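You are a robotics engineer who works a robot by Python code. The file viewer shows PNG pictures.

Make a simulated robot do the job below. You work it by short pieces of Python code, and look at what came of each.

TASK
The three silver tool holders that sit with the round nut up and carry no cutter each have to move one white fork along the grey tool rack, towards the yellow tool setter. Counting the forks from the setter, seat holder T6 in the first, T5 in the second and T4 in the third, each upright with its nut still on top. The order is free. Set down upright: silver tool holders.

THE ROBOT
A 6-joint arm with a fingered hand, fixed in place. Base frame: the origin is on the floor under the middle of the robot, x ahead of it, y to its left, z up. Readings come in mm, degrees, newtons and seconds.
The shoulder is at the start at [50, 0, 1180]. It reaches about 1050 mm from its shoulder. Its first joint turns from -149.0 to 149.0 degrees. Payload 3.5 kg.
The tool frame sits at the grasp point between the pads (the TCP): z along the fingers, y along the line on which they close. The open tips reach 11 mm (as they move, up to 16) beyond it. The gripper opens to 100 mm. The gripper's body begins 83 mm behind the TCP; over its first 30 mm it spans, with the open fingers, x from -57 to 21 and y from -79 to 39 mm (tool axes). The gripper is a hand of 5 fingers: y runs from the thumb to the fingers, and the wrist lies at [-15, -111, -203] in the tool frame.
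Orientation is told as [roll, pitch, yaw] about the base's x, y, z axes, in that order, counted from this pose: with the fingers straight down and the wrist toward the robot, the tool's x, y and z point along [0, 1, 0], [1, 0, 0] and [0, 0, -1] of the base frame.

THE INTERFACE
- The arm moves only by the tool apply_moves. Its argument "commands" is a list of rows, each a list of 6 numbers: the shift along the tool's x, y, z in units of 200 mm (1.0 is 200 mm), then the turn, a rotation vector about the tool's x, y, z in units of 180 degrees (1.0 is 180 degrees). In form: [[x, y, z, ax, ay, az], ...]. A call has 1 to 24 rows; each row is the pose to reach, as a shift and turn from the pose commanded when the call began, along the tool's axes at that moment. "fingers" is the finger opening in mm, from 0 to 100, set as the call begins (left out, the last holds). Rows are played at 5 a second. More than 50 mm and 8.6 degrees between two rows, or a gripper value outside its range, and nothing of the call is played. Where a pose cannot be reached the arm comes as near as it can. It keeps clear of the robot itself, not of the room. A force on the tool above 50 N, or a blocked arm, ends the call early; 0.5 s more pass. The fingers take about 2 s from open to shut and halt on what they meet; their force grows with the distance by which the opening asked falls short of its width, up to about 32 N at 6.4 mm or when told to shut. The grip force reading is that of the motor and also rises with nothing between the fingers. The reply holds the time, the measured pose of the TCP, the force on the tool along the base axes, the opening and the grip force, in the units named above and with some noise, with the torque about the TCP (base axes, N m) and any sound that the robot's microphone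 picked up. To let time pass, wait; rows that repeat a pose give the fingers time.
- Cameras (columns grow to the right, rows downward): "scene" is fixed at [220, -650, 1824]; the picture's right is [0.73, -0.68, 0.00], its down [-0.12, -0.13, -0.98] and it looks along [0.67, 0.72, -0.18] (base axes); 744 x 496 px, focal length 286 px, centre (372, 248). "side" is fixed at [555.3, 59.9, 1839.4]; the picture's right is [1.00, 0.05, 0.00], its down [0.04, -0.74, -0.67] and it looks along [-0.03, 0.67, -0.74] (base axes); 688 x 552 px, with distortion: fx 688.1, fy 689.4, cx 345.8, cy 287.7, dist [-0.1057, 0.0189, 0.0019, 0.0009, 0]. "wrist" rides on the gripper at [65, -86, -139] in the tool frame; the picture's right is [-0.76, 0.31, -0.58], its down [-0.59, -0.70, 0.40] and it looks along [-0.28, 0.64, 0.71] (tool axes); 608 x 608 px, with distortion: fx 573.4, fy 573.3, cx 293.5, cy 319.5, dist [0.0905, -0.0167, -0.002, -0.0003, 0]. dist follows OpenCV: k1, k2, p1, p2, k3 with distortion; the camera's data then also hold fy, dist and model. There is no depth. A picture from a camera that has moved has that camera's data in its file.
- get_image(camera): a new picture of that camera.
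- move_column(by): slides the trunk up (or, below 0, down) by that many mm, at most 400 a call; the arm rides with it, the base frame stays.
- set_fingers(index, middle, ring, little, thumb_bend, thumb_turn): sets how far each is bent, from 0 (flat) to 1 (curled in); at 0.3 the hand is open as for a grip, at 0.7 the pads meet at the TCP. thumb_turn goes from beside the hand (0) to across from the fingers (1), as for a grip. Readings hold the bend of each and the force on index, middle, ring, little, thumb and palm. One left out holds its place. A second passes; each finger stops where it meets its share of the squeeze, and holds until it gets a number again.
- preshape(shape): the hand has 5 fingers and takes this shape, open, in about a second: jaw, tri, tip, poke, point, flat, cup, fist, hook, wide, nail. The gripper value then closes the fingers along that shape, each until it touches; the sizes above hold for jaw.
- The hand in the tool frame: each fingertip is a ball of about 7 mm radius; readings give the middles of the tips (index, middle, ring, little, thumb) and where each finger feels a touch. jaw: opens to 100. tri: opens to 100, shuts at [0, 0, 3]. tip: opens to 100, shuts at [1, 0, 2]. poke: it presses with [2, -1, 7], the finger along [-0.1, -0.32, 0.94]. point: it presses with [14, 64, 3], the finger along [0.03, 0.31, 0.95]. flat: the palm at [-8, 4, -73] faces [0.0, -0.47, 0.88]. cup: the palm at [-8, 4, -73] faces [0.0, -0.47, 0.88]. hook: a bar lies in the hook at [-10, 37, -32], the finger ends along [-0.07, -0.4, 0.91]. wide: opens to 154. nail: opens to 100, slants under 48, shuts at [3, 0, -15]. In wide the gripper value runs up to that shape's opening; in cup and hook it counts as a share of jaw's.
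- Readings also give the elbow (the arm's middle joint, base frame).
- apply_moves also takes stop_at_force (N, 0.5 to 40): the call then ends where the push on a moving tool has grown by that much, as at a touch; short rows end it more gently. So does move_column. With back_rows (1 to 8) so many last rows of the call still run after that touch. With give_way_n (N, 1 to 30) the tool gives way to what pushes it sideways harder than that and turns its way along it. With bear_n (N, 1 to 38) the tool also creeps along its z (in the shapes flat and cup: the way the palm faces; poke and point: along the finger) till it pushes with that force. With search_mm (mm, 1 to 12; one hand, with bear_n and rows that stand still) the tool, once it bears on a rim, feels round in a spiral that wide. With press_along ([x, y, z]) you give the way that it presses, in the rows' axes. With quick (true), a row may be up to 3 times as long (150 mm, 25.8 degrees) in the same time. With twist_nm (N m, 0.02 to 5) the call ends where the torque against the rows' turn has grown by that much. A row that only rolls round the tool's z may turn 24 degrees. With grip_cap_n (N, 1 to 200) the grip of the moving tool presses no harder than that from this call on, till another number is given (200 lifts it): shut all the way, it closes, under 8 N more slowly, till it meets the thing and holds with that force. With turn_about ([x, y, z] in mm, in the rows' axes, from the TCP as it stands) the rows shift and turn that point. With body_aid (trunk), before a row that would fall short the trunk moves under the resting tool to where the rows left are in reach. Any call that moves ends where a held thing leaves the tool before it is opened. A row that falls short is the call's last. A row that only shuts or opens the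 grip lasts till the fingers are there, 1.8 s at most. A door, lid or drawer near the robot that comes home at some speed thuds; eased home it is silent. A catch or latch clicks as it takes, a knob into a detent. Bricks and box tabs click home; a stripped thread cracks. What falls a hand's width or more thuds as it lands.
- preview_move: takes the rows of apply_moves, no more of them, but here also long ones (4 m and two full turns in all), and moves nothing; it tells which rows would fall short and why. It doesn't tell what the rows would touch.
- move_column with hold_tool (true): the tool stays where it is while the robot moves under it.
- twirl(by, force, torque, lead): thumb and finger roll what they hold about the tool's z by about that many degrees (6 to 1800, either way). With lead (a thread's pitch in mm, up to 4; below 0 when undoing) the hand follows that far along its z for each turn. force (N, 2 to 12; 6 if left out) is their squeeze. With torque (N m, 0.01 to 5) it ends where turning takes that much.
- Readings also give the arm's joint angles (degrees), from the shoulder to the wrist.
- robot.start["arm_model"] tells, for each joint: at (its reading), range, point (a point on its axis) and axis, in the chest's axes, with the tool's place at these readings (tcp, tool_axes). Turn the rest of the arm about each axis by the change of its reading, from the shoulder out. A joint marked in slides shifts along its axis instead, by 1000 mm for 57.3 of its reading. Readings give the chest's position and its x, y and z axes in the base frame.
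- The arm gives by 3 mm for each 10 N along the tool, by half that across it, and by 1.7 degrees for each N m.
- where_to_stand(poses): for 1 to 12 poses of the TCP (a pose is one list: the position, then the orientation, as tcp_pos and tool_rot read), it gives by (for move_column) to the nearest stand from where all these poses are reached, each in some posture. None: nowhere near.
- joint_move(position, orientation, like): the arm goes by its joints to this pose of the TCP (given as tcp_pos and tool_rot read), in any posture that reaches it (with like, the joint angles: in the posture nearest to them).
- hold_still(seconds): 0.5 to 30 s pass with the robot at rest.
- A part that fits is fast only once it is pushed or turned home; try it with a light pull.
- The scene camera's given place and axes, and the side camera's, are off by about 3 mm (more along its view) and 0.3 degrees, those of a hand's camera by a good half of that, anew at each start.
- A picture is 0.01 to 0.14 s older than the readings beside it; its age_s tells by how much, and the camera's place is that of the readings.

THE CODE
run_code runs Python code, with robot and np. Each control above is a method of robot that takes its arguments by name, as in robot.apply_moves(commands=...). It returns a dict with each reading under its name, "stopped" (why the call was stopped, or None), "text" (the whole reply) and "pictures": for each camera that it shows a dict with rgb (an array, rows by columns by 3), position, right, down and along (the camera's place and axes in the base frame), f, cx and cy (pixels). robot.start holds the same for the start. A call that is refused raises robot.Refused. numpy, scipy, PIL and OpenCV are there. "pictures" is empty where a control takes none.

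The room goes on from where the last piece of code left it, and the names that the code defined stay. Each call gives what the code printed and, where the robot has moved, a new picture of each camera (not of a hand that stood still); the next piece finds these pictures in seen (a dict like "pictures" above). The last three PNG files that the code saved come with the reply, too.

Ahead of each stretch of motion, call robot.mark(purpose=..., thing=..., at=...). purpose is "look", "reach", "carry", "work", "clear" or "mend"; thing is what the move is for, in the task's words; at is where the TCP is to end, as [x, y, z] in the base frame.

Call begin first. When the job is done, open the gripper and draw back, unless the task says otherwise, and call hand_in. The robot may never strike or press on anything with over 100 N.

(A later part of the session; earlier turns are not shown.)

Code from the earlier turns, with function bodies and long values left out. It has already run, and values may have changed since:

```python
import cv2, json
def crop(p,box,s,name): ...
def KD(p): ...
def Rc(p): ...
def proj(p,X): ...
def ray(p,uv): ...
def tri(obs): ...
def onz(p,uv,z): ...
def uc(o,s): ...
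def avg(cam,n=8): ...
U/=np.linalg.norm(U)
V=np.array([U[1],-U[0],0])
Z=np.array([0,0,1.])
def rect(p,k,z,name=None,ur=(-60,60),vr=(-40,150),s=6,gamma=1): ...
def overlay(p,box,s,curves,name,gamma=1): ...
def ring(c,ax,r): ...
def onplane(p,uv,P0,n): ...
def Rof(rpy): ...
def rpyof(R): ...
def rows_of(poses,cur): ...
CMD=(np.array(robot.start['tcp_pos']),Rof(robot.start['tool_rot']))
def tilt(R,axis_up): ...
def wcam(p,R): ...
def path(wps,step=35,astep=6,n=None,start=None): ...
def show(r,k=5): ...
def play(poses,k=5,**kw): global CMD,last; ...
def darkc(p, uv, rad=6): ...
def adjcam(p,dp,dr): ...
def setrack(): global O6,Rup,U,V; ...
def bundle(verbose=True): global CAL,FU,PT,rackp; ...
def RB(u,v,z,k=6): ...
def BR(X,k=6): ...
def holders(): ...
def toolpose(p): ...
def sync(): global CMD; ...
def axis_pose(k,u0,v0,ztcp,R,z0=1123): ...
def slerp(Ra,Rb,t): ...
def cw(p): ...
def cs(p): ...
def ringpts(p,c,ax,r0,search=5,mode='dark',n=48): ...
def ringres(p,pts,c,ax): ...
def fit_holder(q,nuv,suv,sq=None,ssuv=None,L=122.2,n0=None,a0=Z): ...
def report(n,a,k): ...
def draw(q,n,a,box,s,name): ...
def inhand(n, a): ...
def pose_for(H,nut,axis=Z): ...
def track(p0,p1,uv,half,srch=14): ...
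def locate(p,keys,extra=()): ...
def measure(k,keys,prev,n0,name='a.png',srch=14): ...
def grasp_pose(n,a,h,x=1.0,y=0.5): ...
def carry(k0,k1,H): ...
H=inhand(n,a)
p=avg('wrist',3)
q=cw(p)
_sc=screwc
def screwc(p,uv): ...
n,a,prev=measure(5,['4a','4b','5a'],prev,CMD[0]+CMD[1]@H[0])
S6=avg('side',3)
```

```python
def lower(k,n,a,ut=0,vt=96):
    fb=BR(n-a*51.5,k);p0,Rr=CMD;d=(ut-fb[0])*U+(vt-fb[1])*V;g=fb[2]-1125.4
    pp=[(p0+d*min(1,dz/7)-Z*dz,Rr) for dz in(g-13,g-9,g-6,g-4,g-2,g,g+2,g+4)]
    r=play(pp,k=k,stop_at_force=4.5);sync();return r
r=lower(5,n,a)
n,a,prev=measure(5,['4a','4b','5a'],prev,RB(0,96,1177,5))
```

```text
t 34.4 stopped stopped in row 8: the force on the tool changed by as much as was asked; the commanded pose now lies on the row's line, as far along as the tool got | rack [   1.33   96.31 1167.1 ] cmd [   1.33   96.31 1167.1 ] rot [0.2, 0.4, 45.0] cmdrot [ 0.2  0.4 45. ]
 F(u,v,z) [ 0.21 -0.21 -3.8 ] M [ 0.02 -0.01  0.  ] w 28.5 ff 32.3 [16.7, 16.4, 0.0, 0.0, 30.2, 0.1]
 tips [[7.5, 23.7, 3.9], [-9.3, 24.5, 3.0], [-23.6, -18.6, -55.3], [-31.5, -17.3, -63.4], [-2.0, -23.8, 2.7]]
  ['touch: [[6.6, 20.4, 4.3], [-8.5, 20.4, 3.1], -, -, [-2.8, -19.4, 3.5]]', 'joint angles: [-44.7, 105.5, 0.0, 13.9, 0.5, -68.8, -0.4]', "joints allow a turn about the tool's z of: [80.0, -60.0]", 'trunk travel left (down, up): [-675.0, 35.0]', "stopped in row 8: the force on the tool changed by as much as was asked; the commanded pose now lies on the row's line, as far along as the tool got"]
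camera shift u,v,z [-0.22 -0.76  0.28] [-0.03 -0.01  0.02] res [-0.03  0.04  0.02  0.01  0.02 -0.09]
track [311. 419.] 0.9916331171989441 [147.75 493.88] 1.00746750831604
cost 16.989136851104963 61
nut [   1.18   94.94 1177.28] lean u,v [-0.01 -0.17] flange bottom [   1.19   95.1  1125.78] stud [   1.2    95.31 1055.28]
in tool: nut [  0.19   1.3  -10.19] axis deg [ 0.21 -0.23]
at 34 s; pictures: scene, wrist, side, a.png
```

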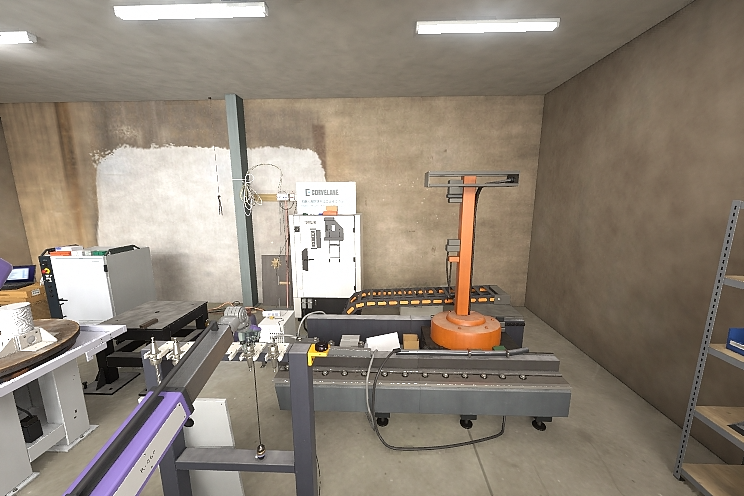

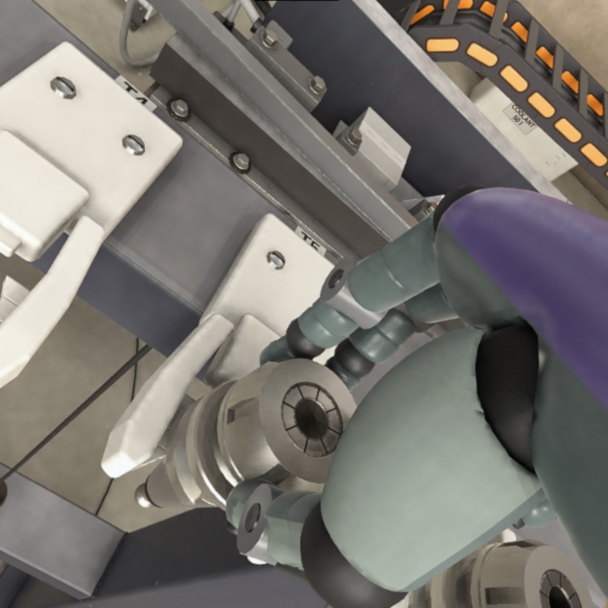

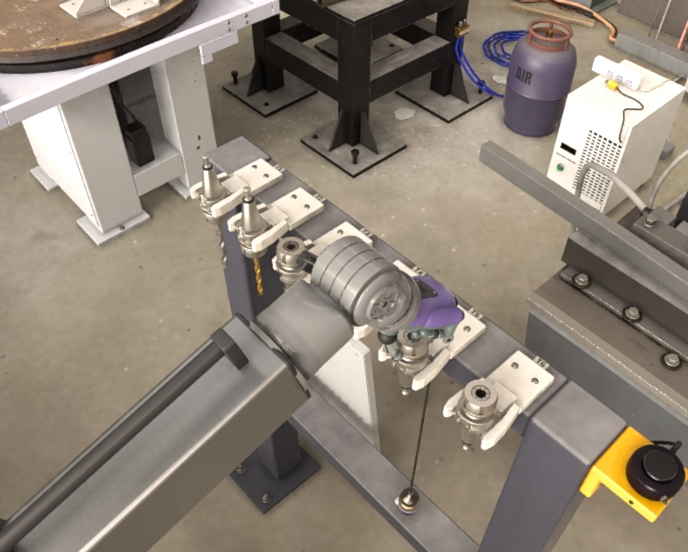

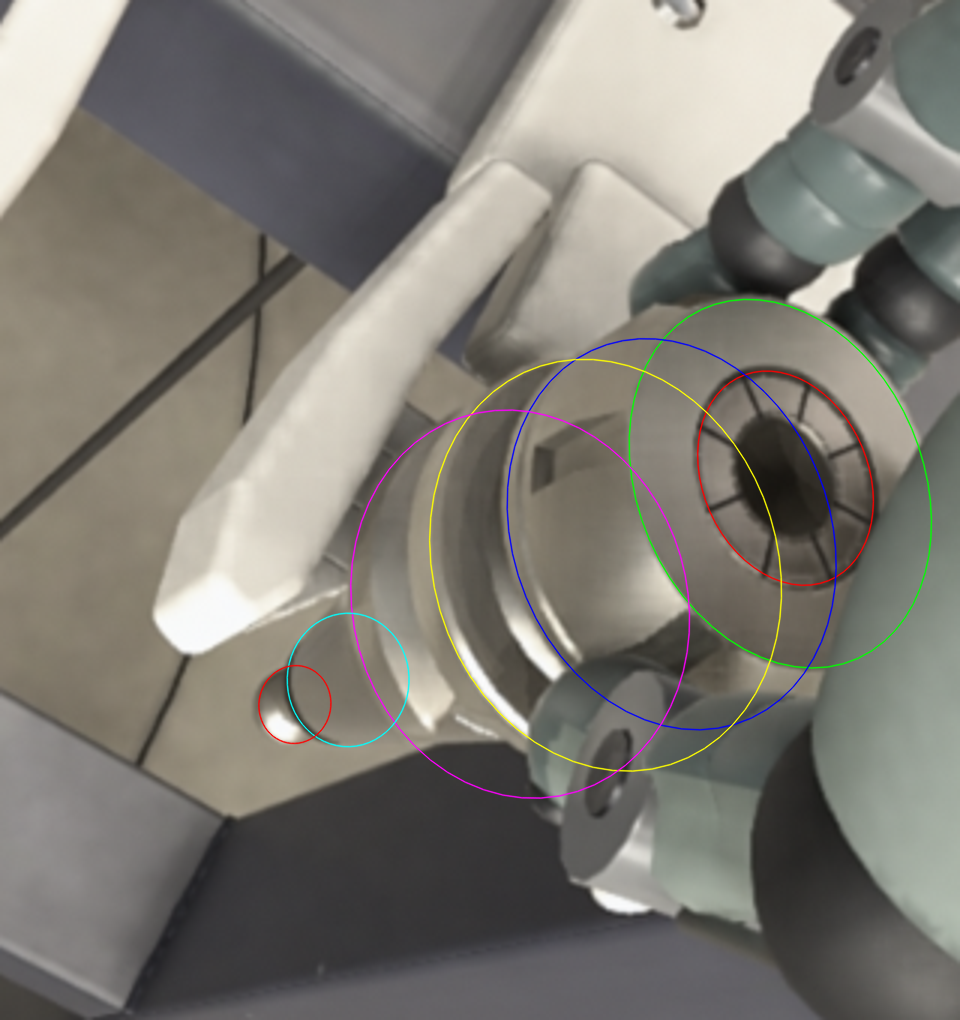

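```python
robot.mark(purpose='clear',thing='silver tool holder T5',at=[float(x) for x in CMD[0]+Z*45])
r=play([(CMD[0]-Z*0.5,CMD[1])],k=5,fingers=68)
n,a,prev=measure(5,['4a','4b','5a'],prev,RB(0,96,1177,5),srch=24)
assert a[2]>np.cos(np.radians(2)) and abs(n[2]-1177)<2
r=play(path([(CMD[0]+Z*45,CMD[1])],n=3),k=5)
G=grasp_pose(PT['n3'],Z,10.5,x=0.5);PG=grasp_pose(PT['n3'],Z,-22,x=0.5)
robot.mark(purpose='reach',thing='silver tool holder T4',at=[float(x) for x in G[0]])
pp=path([(RB(35,105,1216,3),G[1]),PG,G],step=30,astep=4)
print(np.array([BR(p,3) for p,R in pp]).T)
r=play(pp,k=3)
```

```text
t 36.4 stopped None | rack [   0.55   96.95 1167.9 ] cmd [  -0.06   96.85 1166.31] rot [0.2, 0.4, 45.0] cmdrot [ 0.2  0.4 45. ]
 F(u,v,z) [ 0.07  0.35 -0.6 ] M [-0.01 -0.01  0.  ] w 68.6 ff 0.2 [0.1, 0.0, 0.1, 0.1, 0.0, 0.1]
 tips [[9.1, 41.3, 4.9], [-9.2, 41.8, 3.8], [-23.7, -15.8, -40.4], [-33.7, -15.7, -48.9], [0.1, -42.3, 2.7]]
  ['joint angles: [-44.7, 105.5, 0.0, 13.9, 0.5, -68.8, -0.4]', "joints allow a turn about the tool's z of: [80.0, -60.0]", 'trunk travel left (down, up): [-675.0, 35.0]']
camera shift u,v,z [-0.76  0.3  -0.63] [-0.01  0.02  0.04] res [-0.02  0.06 -0.03  0.01  0.03 -0.08]
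track [311.56 416.44] 0.9340119361877441 [148.31 492.31] 1.0092058181762695
cost 20.941463513828356 56
nut [   0.79   94.82 1177.18] lean u,v [-0.04 -0.21] flange bottom [   0.82   95.01 1125.68] stud [   0.87   95.26 1055.18]
in tool: nut [-0.19  2.06 -9.29] axis deg [ 0.24 -0.19]
t 37.4 stopped None | rack [   0.69   97.51 1211.1 ] cmd [  -0.06   96.85 1211.31] rot [0.2, 0.4, 45.0] cmdrot [ 0.2  0.4 45. ]
 F(u,v,z) [ 0.35  0.07 -0.2 ] M [ 0.01  0.03 -0.02] w 68.4 ff 0.1 [0.1, 0.0, 0.0, 0.0, 0.0, 0.0]
 tips [[9.1, 41.3, 4.9], [-9.1, 41.6, 4.0], [-23.7, -15.8, -40.4], [-33.7, -15.7, -48.9], [0.1, -42.3, 2.7]]
  ['joint angles: [-44.7, 108.8, 0.0, 14.6, 0.5, -72.1, -0.3]', "joints allow a turn about the tool's z of: [80.0, -60.0]", 'trunk travel left (down, up): [-675.0, 35.0]']
[[ 206.29  188.04  166.08  141.62  115.76   89.5    63.77   39.39   13.34    1.72    1.72    1.72]
 [  97.39   98.14   99.07  100.12  101.26  102.45  103.64  104.79  106.07  106.66  106.66  106.66]
 [1212.18 1213.21 1214.2  1215.   1215.55 1215.86 1215.98 1216.   1210.22 1197.24 1181.38 1166.77]]
t 40.2 stopped None | rack [   2.29  106.48 1166.8 ] cmd [   1.72  106.66 1166.77] rot [0.1, -0.1, 45.1] cmdrot [ 0.    0.   45.23]
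 F(u,v,z) [ 0.14 -0.14 -0.3 ] M [0.01 0.04 0.  ] w 68.4 ff 0.0 [0.0, 0.1, 0.0, 0.1, 0.1, 0.0]
 tips [[9.1, 41.3, 4.9], [-7.7, 40.8, 4.2], [-23.7, -15.8, -40.4], [-33.7, -15.7, -48.9], [0.1, -42.3, 2.7]]
  ['joint angles: [-62.4, 105.0, 0.0, 15.0, -11.0, -69.4, 18.0]', "joints allow a turn about the tool's z of: [60.0, -70.0]", 'trunk travel left (down, up): [-675.0, 35.0]']
at 40 s; pictures: scene, wrist, side, a.png
```

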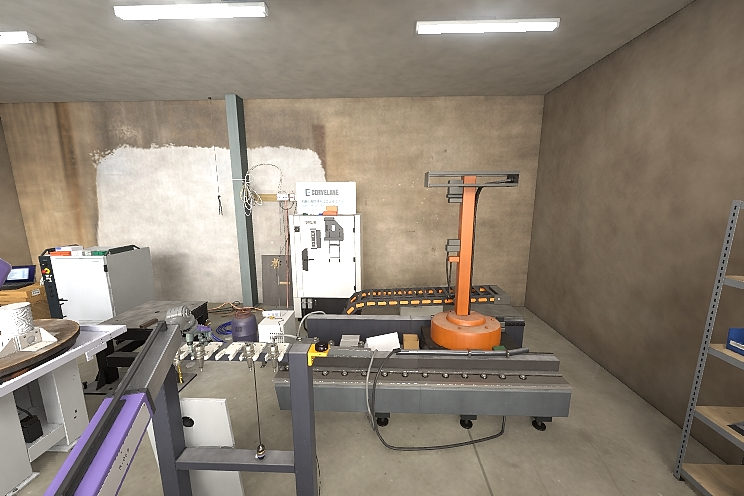

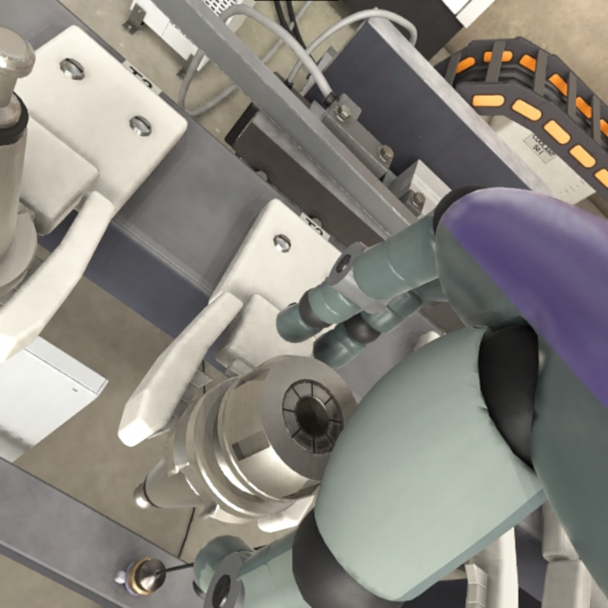

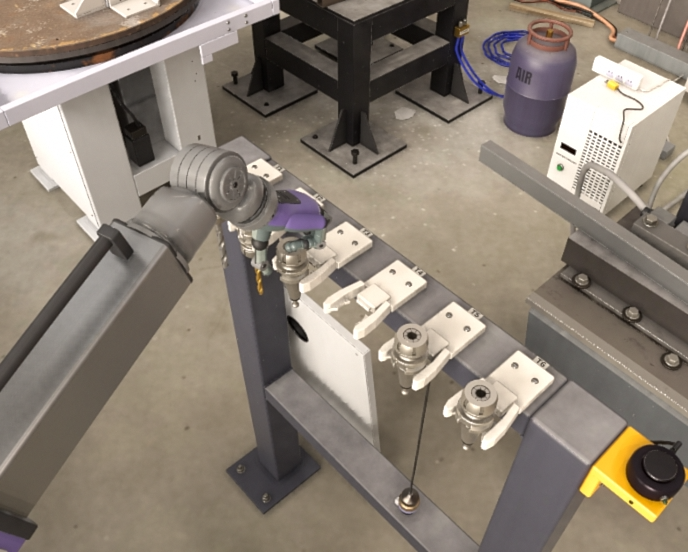

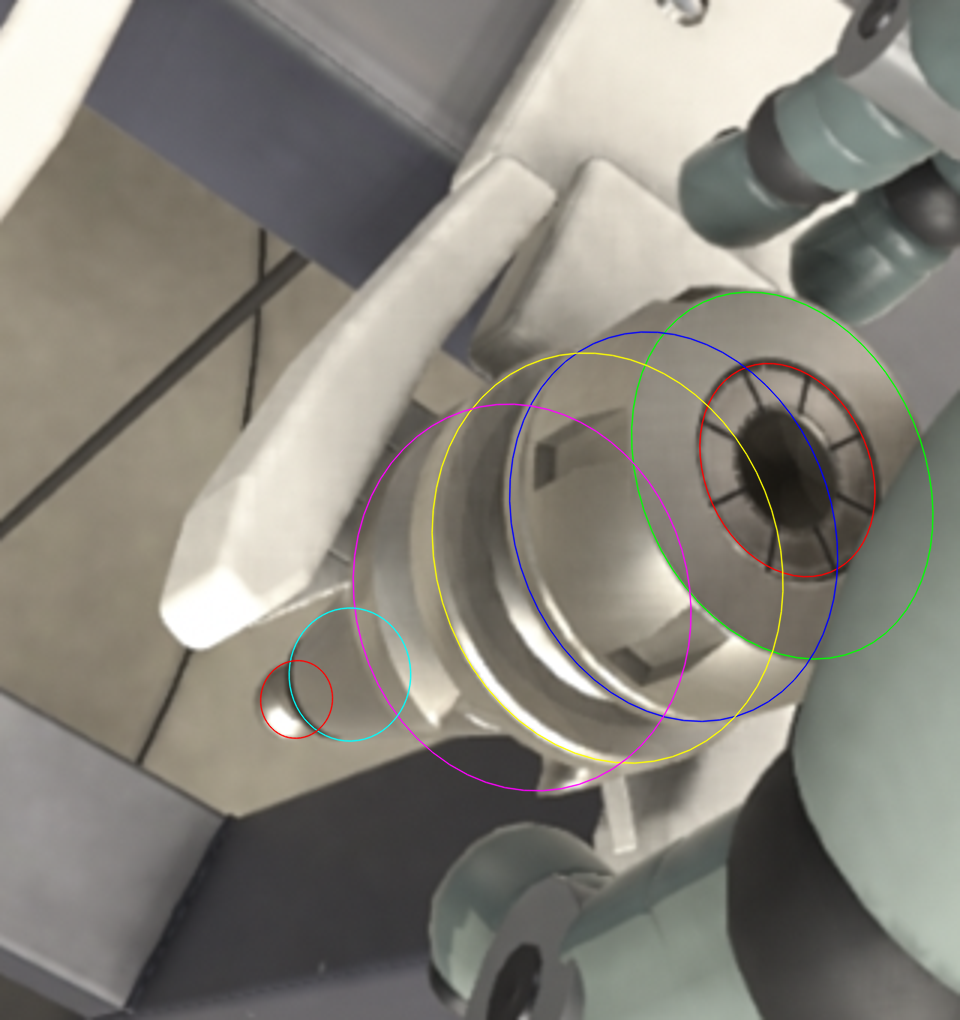

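```python
n,a,prev3=measure(3,['2a','2b','3a'],prev,RB(1,106,1177,3),srch=16)
W7=prev3[0];q7=locate(W7,['2a','2b','3a']);S7=avg('side',6)
crop(W7,(110,340,370,560),5,'a.png');crop(S7,(315,260,415,345),12,'b.png')
rect(q7,3,n[2]-51.5,'c.png',ur=(-40,40),vr=(60,140),s=10);
```

```text
camera shift u,v,z [-0.35 -0.03 -0.9 ] [-0.    0.02  0.05] res [-0.15  0.01  0.16  0.15 -0.04 -0.17]
track [311.25 416.  ] 0.8973126411437988 [145.88 493.75] 0.9991309642791748
cost 9.910926508734253 44
nut [   2.    105.17 1175.92] lean u,v [ 0.19 -0.3 ] flange bottom [   1.83  105.44 1124.42] stud [   1.59  105.81 1053.92]
in tool: nut [ 0.3   1.32 -9.12] axis deg [-0.09  0.4 ]
camera shift u,v,z [-0.35 -0.03 -0.9 ] [-0.    0.02  0.05] res [-0.15  0.01  0.16  0.15 -0.04 -0.17]
at 40 s; pictures: a.png, b.png, c.png
```

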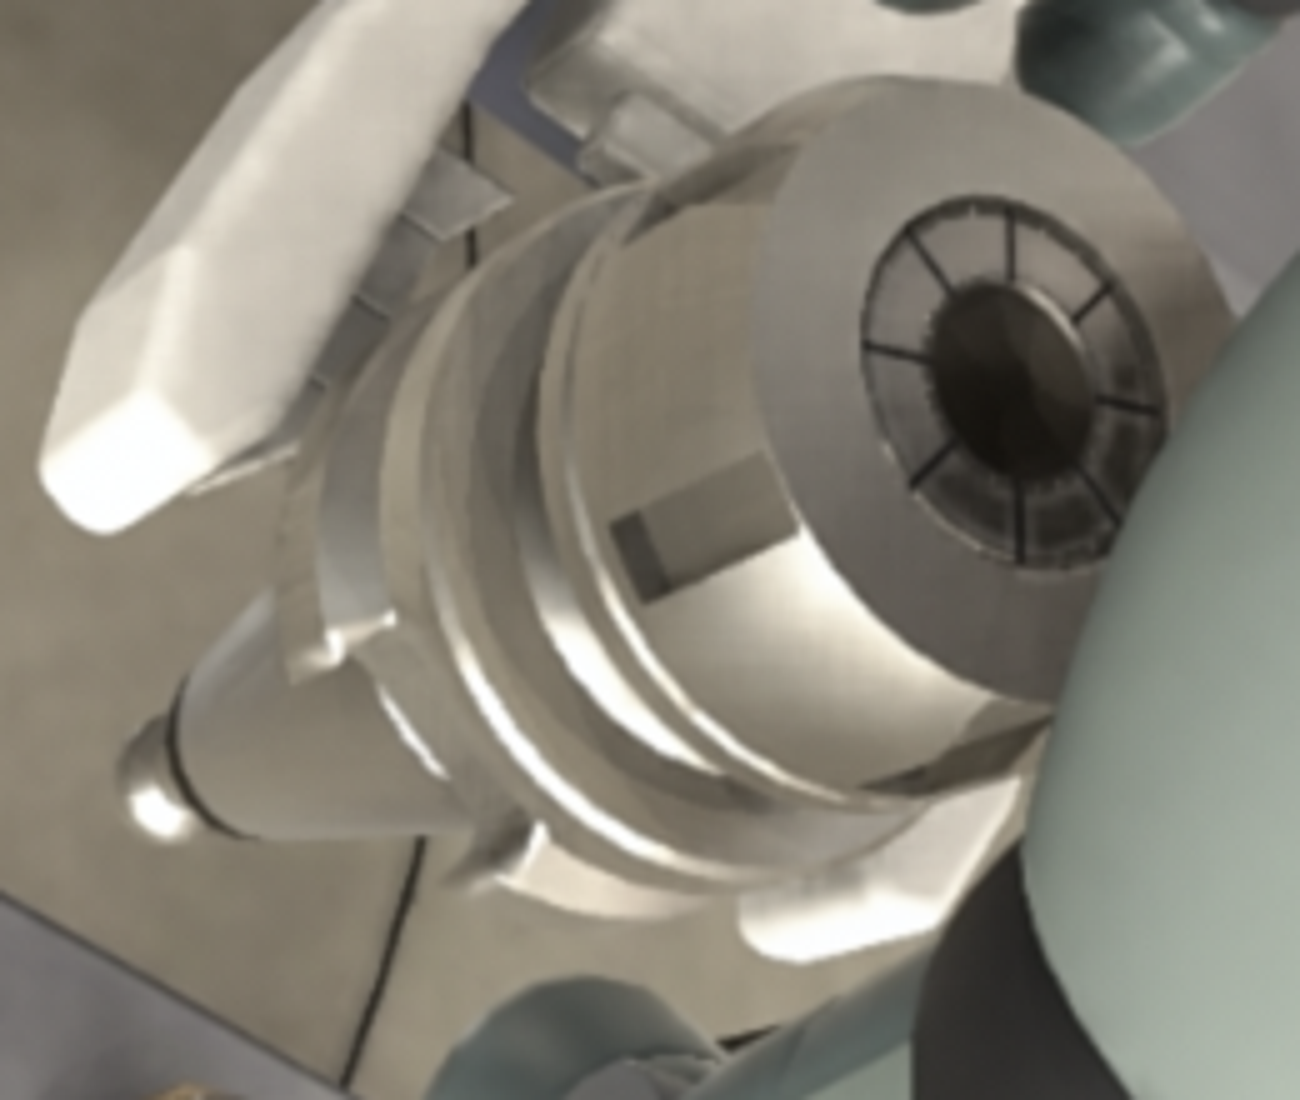

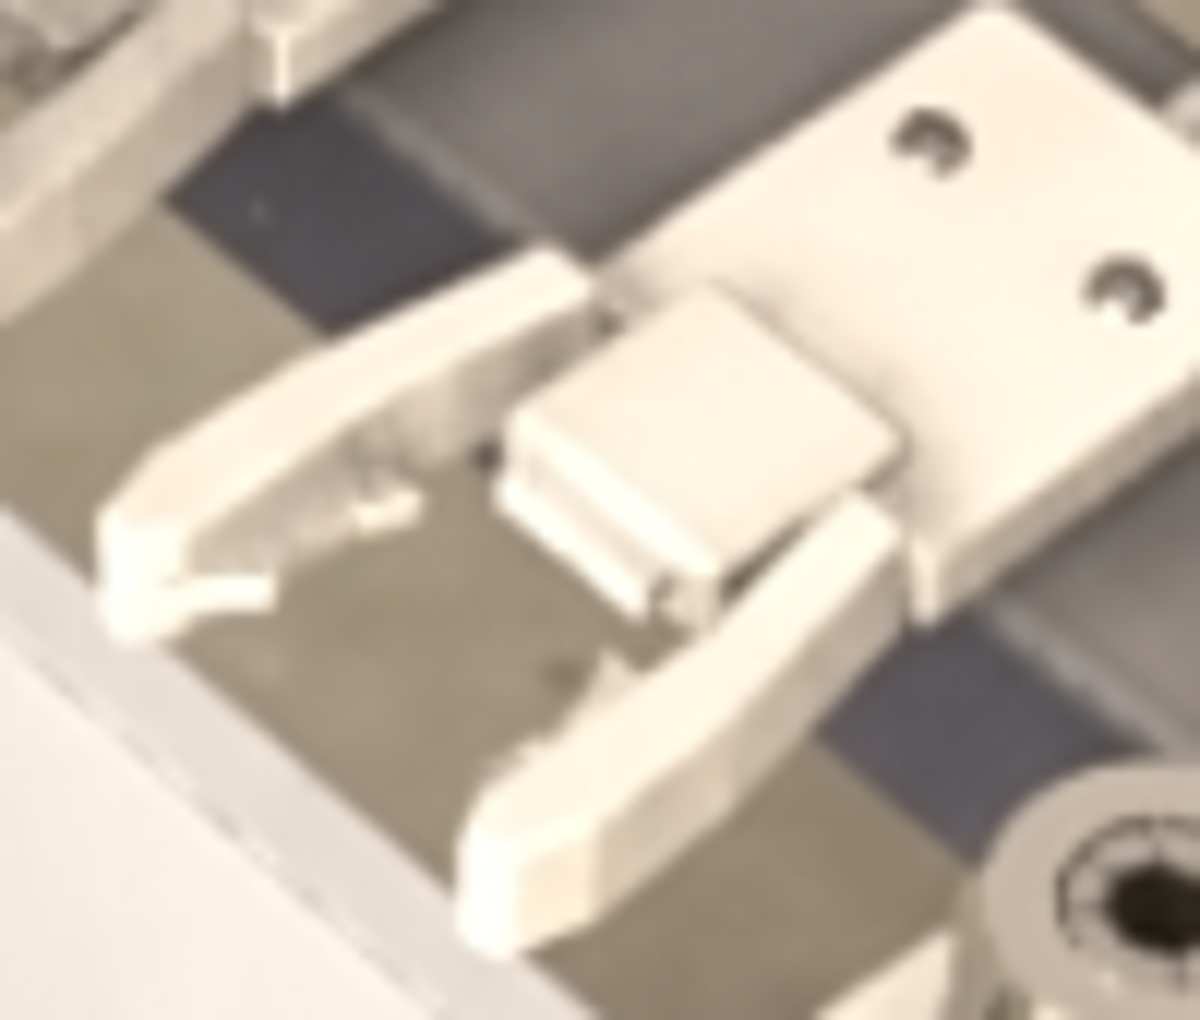

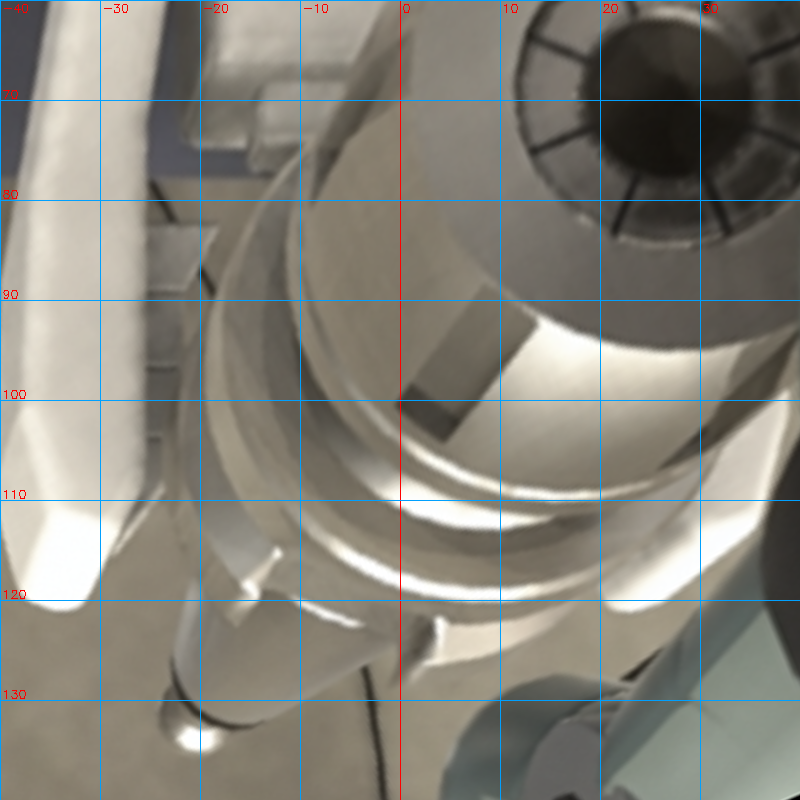

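```python
r=play([CMD],k=3,fingers=0)
ff=r['finger forces']
assert min(ff[0],ff[1])>8 and ff[4]>20 and np.linalg.norm(r['contact_force'])<6
robot.mark(purpose='carry',thing='silver tool holder T4',at=[float(x) for x in RB(0,97,1167,4)])
p0,Rr=CMD
r=play([(p0+Z*dz-V*dv-U*dv*.3,Rr) for dz,dv in[(4,0),(9,0),(14,.5),(19,1.5),(24,3)]],k=3,stop_at_force=15)
n,a,prev=measure(3,['2a','2b','3a'],prev3,CMD[0]+CMD[1]@[1,1,-9.5],srch=24)
```

```text
t 42.2 stopped None | rack [   2.57  106.2  1166.7 ] cmd [   1.72  106.66 1166.77] rot [0.1, -0.1, 45.1] cmdrot [ 0.    0.   45.23]
 F(u,v,z) [ 0.5  -0.21 -0.2 ] M [-0.02 -0.04 -0.06] w 35.8 ff 22.0 [12.0, 15.2, 0.0, 0.0, 26.3, 0.0]
 tips [[8.9, 23.9, 4.4], [-8.2, 24.1, 4.0], [-22.8, -16.4, -43.7], [-33.5, -17.8, -52.6], [1.2, -24.8, 1.9]]
  ['mean force: [0.13, 0.21, 0.19]', 'touch: [[7.6, 19.7, 3.1], [-7.1, 20.2, 4.3], -, -, [0.1, -20.0, 2.7]]', 'joint angles: [-62.4, 105.0, 0.0, 15.0, -11.0, -69.4, 17.9]', "joints allow a turn about the tool's z of: [60.0, -70.0]", 'trunk travel left (down, up): [-675.0, 35.0]']
t 43.5 stopped None | rack [   1.02  104.49 1190.5 ] cmd [   0.82  103.66 1190.77] rot [0.1, 0.0, 45.1] cmdrot [ 0.    0.   45.23]
 F(u,v,z) [-0.21  0.64 -5.7 ] M [-0.01 -0.04  0.  ] w 28.8 ff 32.2 [12.7, 15.8, 0.1, 0.1, 28.2, 0.1]
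 tips [[9.3, 23.6, 3.7], [-13.2, 23.4, 4.1], [-23.2, -18.9, -55.7], [-32.1, -16.8, -62.0], [1.5, -23.6, 2.3]]
  ['touch: [[5.8, 18.7, 4.2], [-11.0, 18.7, 4.2], -, -, [0.8, -20.3, 2.1]]', 'joint angles: [-62.4, 106.7, 0.0, 15.5, -10.8, -71.1, 17.6]', "joints allow a turn about the tool's z of: [50.0, -70.0]", 'trunk travel left (down, up): [-675.0, 35.0]']
camera shift u,v,z [-0.17 -0.28 -0.72] [ 0.    0.02 -0.03] res [-0.05 -0.11  0.2   0.13 -0.18 -0.02]
track [311.94 421.69] 0.8707053661346436 [150.69 499.31] 0.999700129032135
cost 11.827886625532722 45
nut [   2.41  102.98 1199.07] lean u,v [-0.71 -0.2 ] flange bottom [   3.06  103.16 1147.57] stud [   3.93  103.41 1077.08]
in tool: nut [-1.37  1.52 -8.57] axis deg [0.81 0.2 ]
at 44 s; pictures: scene, wrist, side, a.png
```

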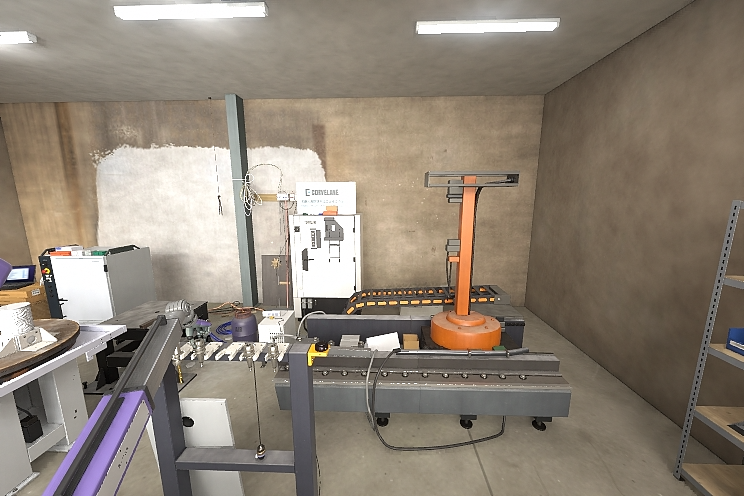

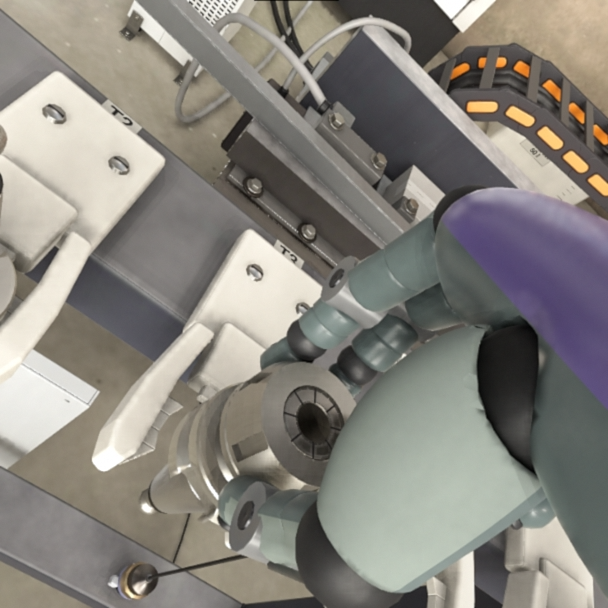

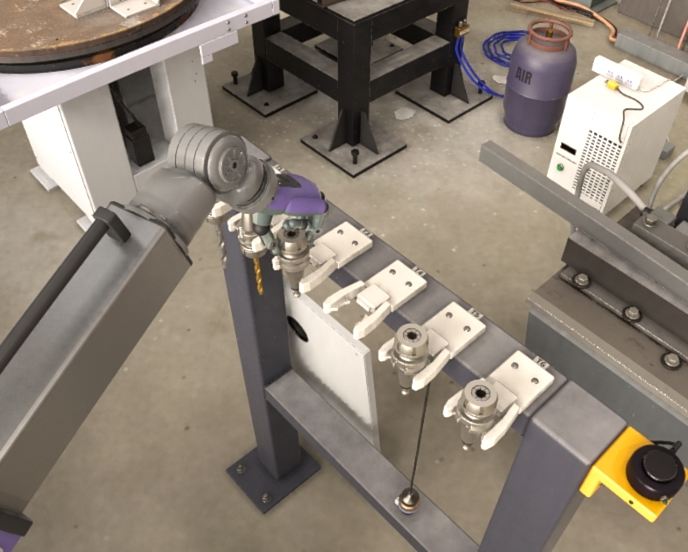

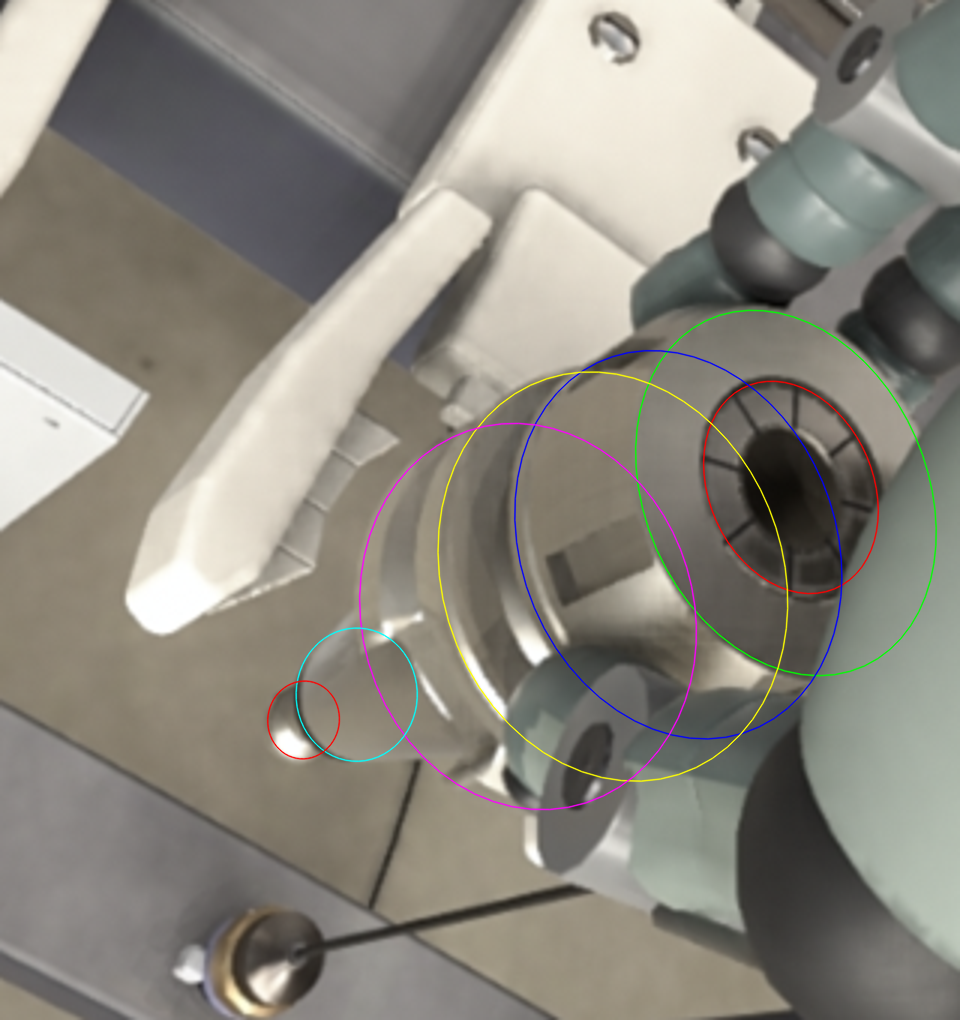

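```python
H=inhand(n,a);print(H)
r=play(carry(3,4,H),k=4)
n,a,prev=measure(4,['3a','3b','4a'],prev,CMD[0]+CMD[1]@H[0],srch=20)
S8=avg('side',3);draw(cs(S8),n,a,(305,240,425,350),8,'b.png')
```

```text
(array([-1.59,  0.68, -8.3 ]), array([ 0.01,  0.  , -1.  ]))
[[   2.51    1.15    0.27    0.     14.11   34.47   57.37   79.83   99.74  111.19  111.19  111.19  111.19  111.19]
 [ 101.52   99.43   97.72   97.     97.8    98.     98.     98.     97.72   96.97   96.74   96.59   96.52   96.5 ]
 [1085.73 1100.22 1115.82 1130.85 1145.82 1148.   1148.   1148.   1143.97 1127.54 1111.84 1096.01 1081.53 1070.  ]]
t 46.7 stopped None | rack [  -2.3    96.79 1186.9 ] cmd [  -1.7    97.15 1186.72] rot [0.7, 0.1, 45.2] cmdrot [ 0.71 -0.2  45.23]
 F(u,v,z) [-0.56 -0.99 -5.1 ] M [-0.03  0.04  0.03] w 27.8 ff 32.1 [16.6, 18.7, 0.0, 0.1, 28.6, 0.0]
 tips [[9.1, 21.9, 5.2], [-6.0, 23.8, 4.1], [-23.2, -18.9, -55.7], [-32.1, -16.8, -62.0], [1.7, -24.8, 2.8]]
  ['touch: [[6.9, 18.8, 3.8], [-5.7, 19.9, 3.4], -, -, [0.8, -21.2, 3.0]]', 'joint angles: [-53.6, 106.8, 0.0, 14.5, -4.9, -70.0, 8.9]', "joints allow a turn about the tool's z of: [70.0, -60.0]", 'trunk travel left (down, up): [-675.0, 35.0]']
camera shift u,v,z [-1.17  0.55 -0.98] [-0.01  0.05  0.03] res [-0.08 -0.03  0.07  0.14 -0.04 -0.11]
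track [307.25 421.  ] 0.912894606590271 [141.12 494.12] 1.0022364854812622
cost 15.156468109426596 54
nut [  -1.33   96.22 1195.19] lean u,v [1.35 0.01] flange bottom [  -2.55   96.22 1143.7 ] stud [  -4.21   96.21 1073.22]
in tool: nut [-0.87  0.55 -8.3 ] axis deg [-0.65 -0.11]
at 47 s; pictures: scene, wrist, side, a.png, b.png
```

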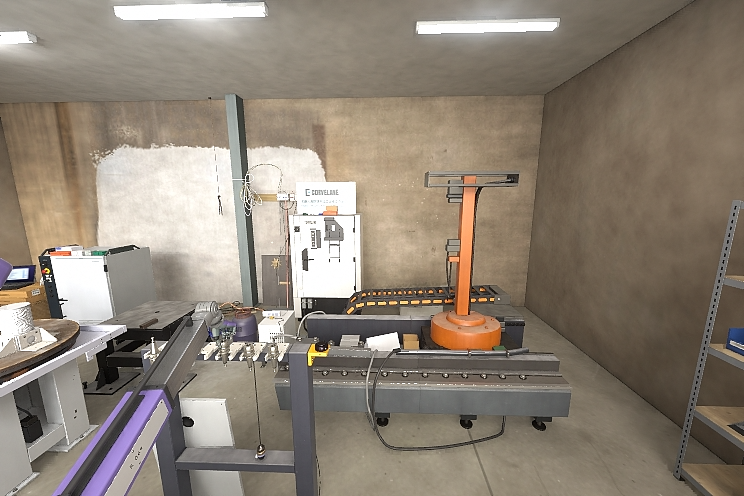

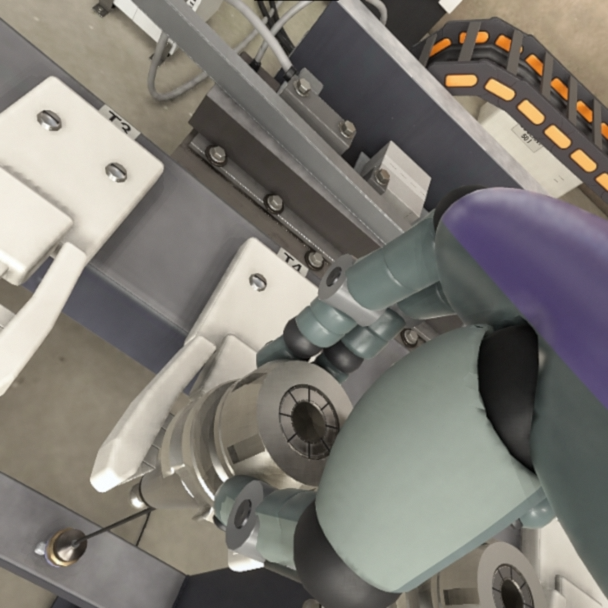

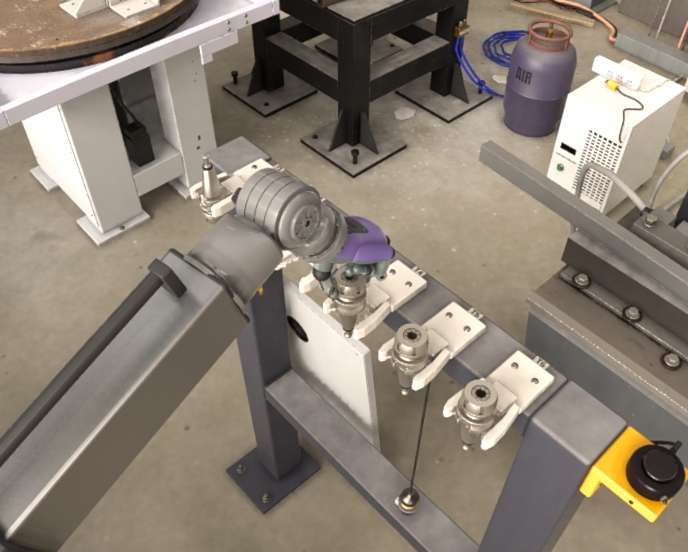

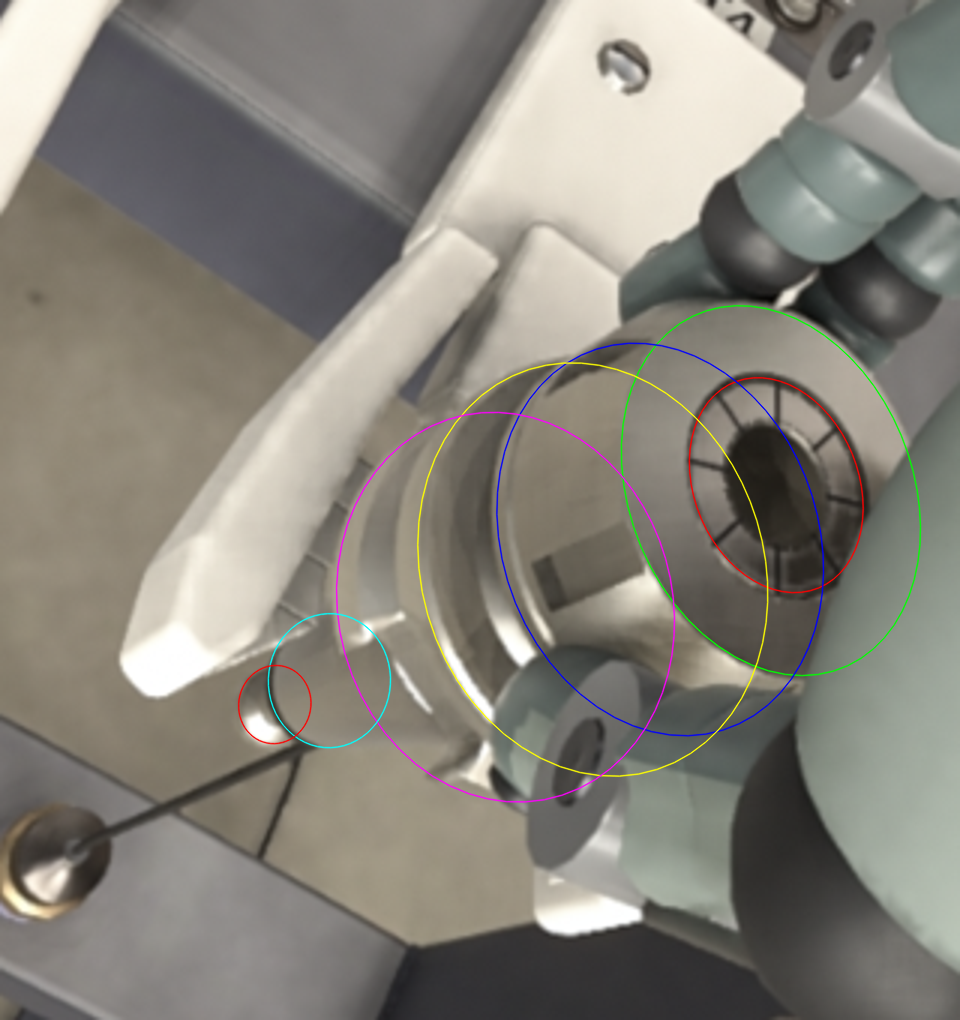

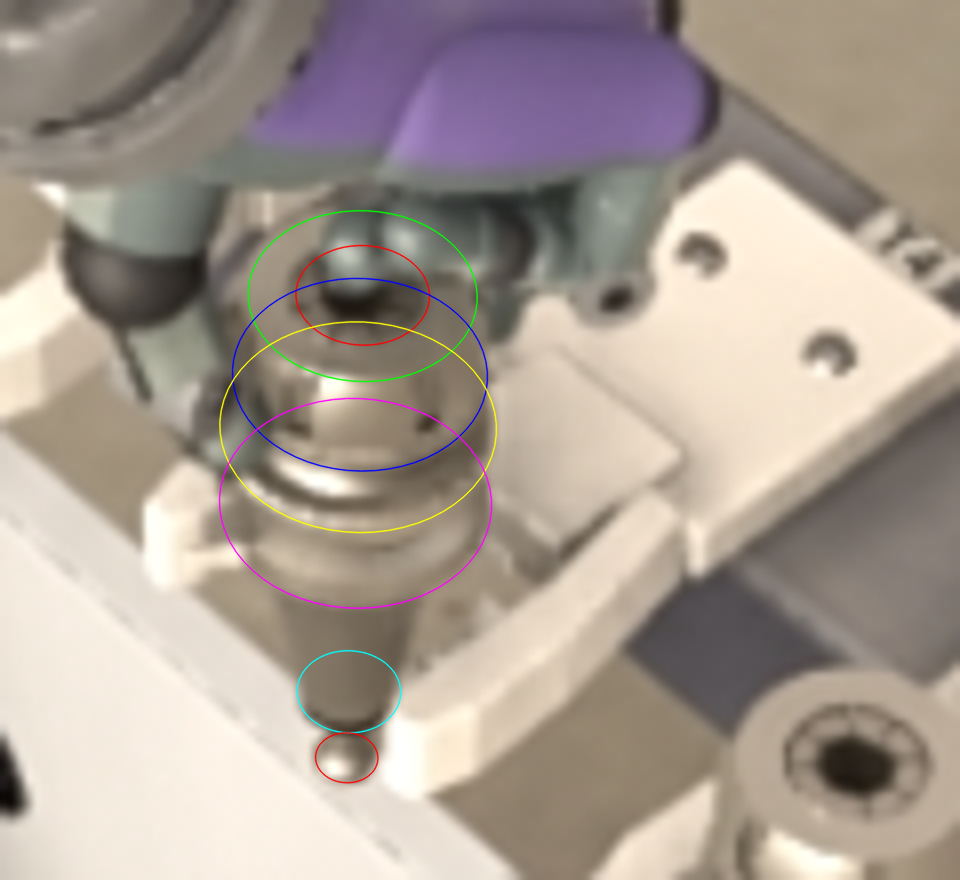

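```python
H=inhand(n,a);g=n[2]-1176.9
T=pose_for(H,RB(0.3,96,n[2],4));p0,Rr=CMD
pp=[(p0+(T[0]-p0)*min(1,dz/7)-Z*dz,slerp(Rr,T[1],min(1,dz/7))) for dz in(g-15,g-11,g-8,g-6,g-4,g-2,g,g+2,g+4)]
r=play(pp,k=4,stop_at_force=4.5);sync()
n,a,prev=measure(4,['3a','3b','4a'],prev,RB(0,96,1177,4),srch=20)
```

```text
t 49.2 stopped stopped in row 9: the force on the tool changed by as much as was asked; the commanded pose now lies on the row's line, as far along as the tool got | rack [   0.1    98.07 1166.9 ] cmd [   0.1    98.07 1166.9 ] rot [-0.4, 0.1, 45.1] cmdrot [-0.4  0.1 45.1]
 F(u,v,z) [-0.07  0.21 -4.2 ] M [ 0.04 -0.04 -0.05] w 28.6 ff 31.8 [11.9, 16.2, 0.1, 0.0, 27.6, 0.0]
 tips [[10.6, 23.1, 4.0], [-10.5, 22.8, 4.2], [-23.2, -18.9, -55.7], [-32.1, -16.8, -62.0], [4.5, -24.1, 2.1]]
  ['touch: [[8.0, 19.5, 3.5], [-9.3, 19.2, 4.2], -, -, [3.0, -19.6, 2.6]]', 'joint angles: [-53.8, 105.4, 0.0, 14.2, -5.9, -68.8, 8.9]', "joints allow a turn about the tool's z of: [70.0, -70.0]", 'trunk travel left (down, up): [-675.0, 35.0]', "stopped in row 9: the force on the tool changed by as much as was asked; the commanded pose now lies on the row's line, as far along as the tool got"]
camera shift u,v,z [-0.63 -0.92 -1.04] [-0.02  0.01  0.06] res [-0.06  0.06  0.06  0.11 -0.02 -0.23]
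track [308.94 419.81] 0.9164511561393738 [143.69 494.69] 0.9947290420532227
cost 18.452703235042918 48
nut [   1.24   94.44 1175.15] lean u,v [ 0.23 -0.48] flange bottom [   1.03   94.87 1123.65] stud [   0.74   95.46 1053.16]
in tool: nut [-1.19  3.62 -8.25] axis deg [-0.63  0.38]
at 49 s; pictures: scene, wrist, side, a.png
```

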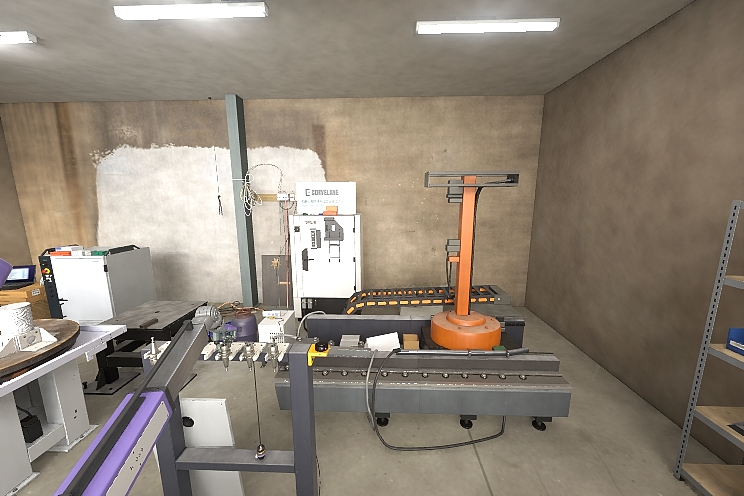

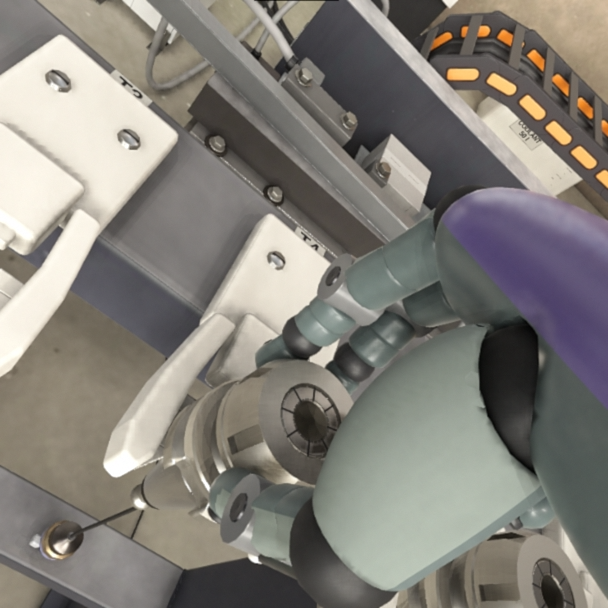

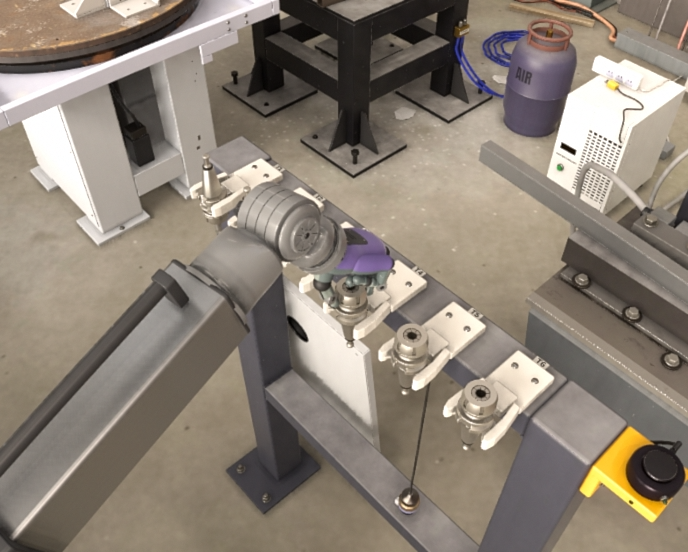

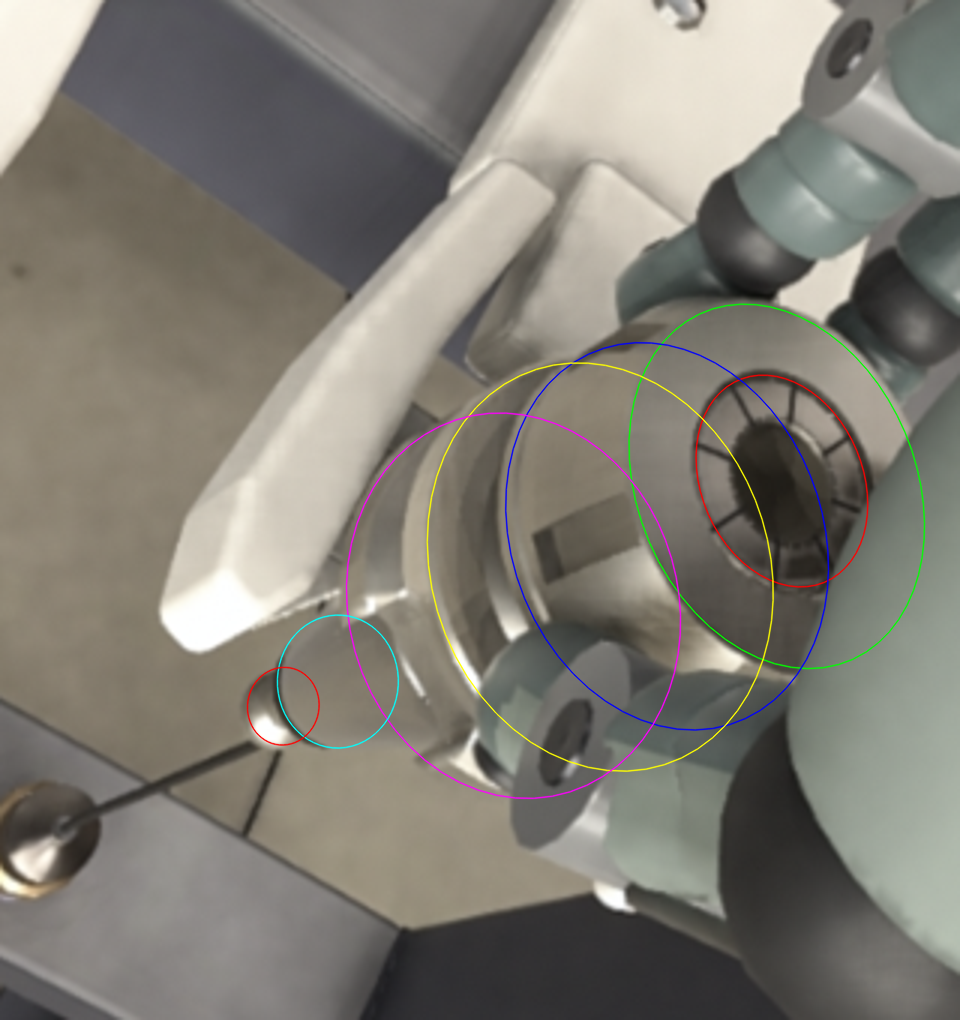

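```python
END=RB(-30,190,1275,4)
robot.mark(purpose='clear',thing='silver tool holder T4',at=[float(x) for x in END])
r=play([(CMD[0]-Z*0.5,CMD[1])],k=4,fingers=72)
n,a,prev=measure(4,['3a','3b','4a'],prev,RB(0,96,1177,4),srch=24)
```

```text
t 50.9 stopped None | rack [   0.24   98.5  1166.6 ] cmd [   0.36   97.4  1166.54] rot [-0.4, 0.1, 45.1] cmdrot [-0.4  0.1 45.1]
 F(u,v,z) [-0.21 -0.07  0.1 ] M [0.02 0.01 0.01] w 73.0 ff 0.1 [0.0, 0.0, 0.1, 0.1, 0.1, 0.0]
 tips [[9.0, 43.1, 3.3], [-9.3, 43.5, 4.0], [-23.6, -16.5, -40.8], [-32.3, -15.8, -49.0], [-0.2, -43.8, 3.3]]
  ['joint angles: [-53.8, 105.3, 0.0, 14.2, -5.9, -68.7, 8.9]', "joints allow a turn about the tool's z of: [70.0, -70.0]", 'trunk travel left (down, up): [-675.0, 35.0]']
camera shift u,v,z [-0.62 -0.9  -0.95] [-0.03  0.    0.06] res [-0.11  0.11  0.1   0.06 -0.02 -0.22]
track [309.  418.5] 0.8871785402297974 [143.25 494.12] 1.0082650184631348
cost 10.52575212801869 50
nut [   0.69   95.45 1176.05] lean u,v [ 0.19 -0.31] flange bottom [   0.52   95.73 1124.56] stud [   0.29   96.11 1054.06]
in tool: nut [-0.51  3.03 -9.46] axis deg [-0.59  0.21]
at 51 s; pictures: scene, wrist, side, a.png
```

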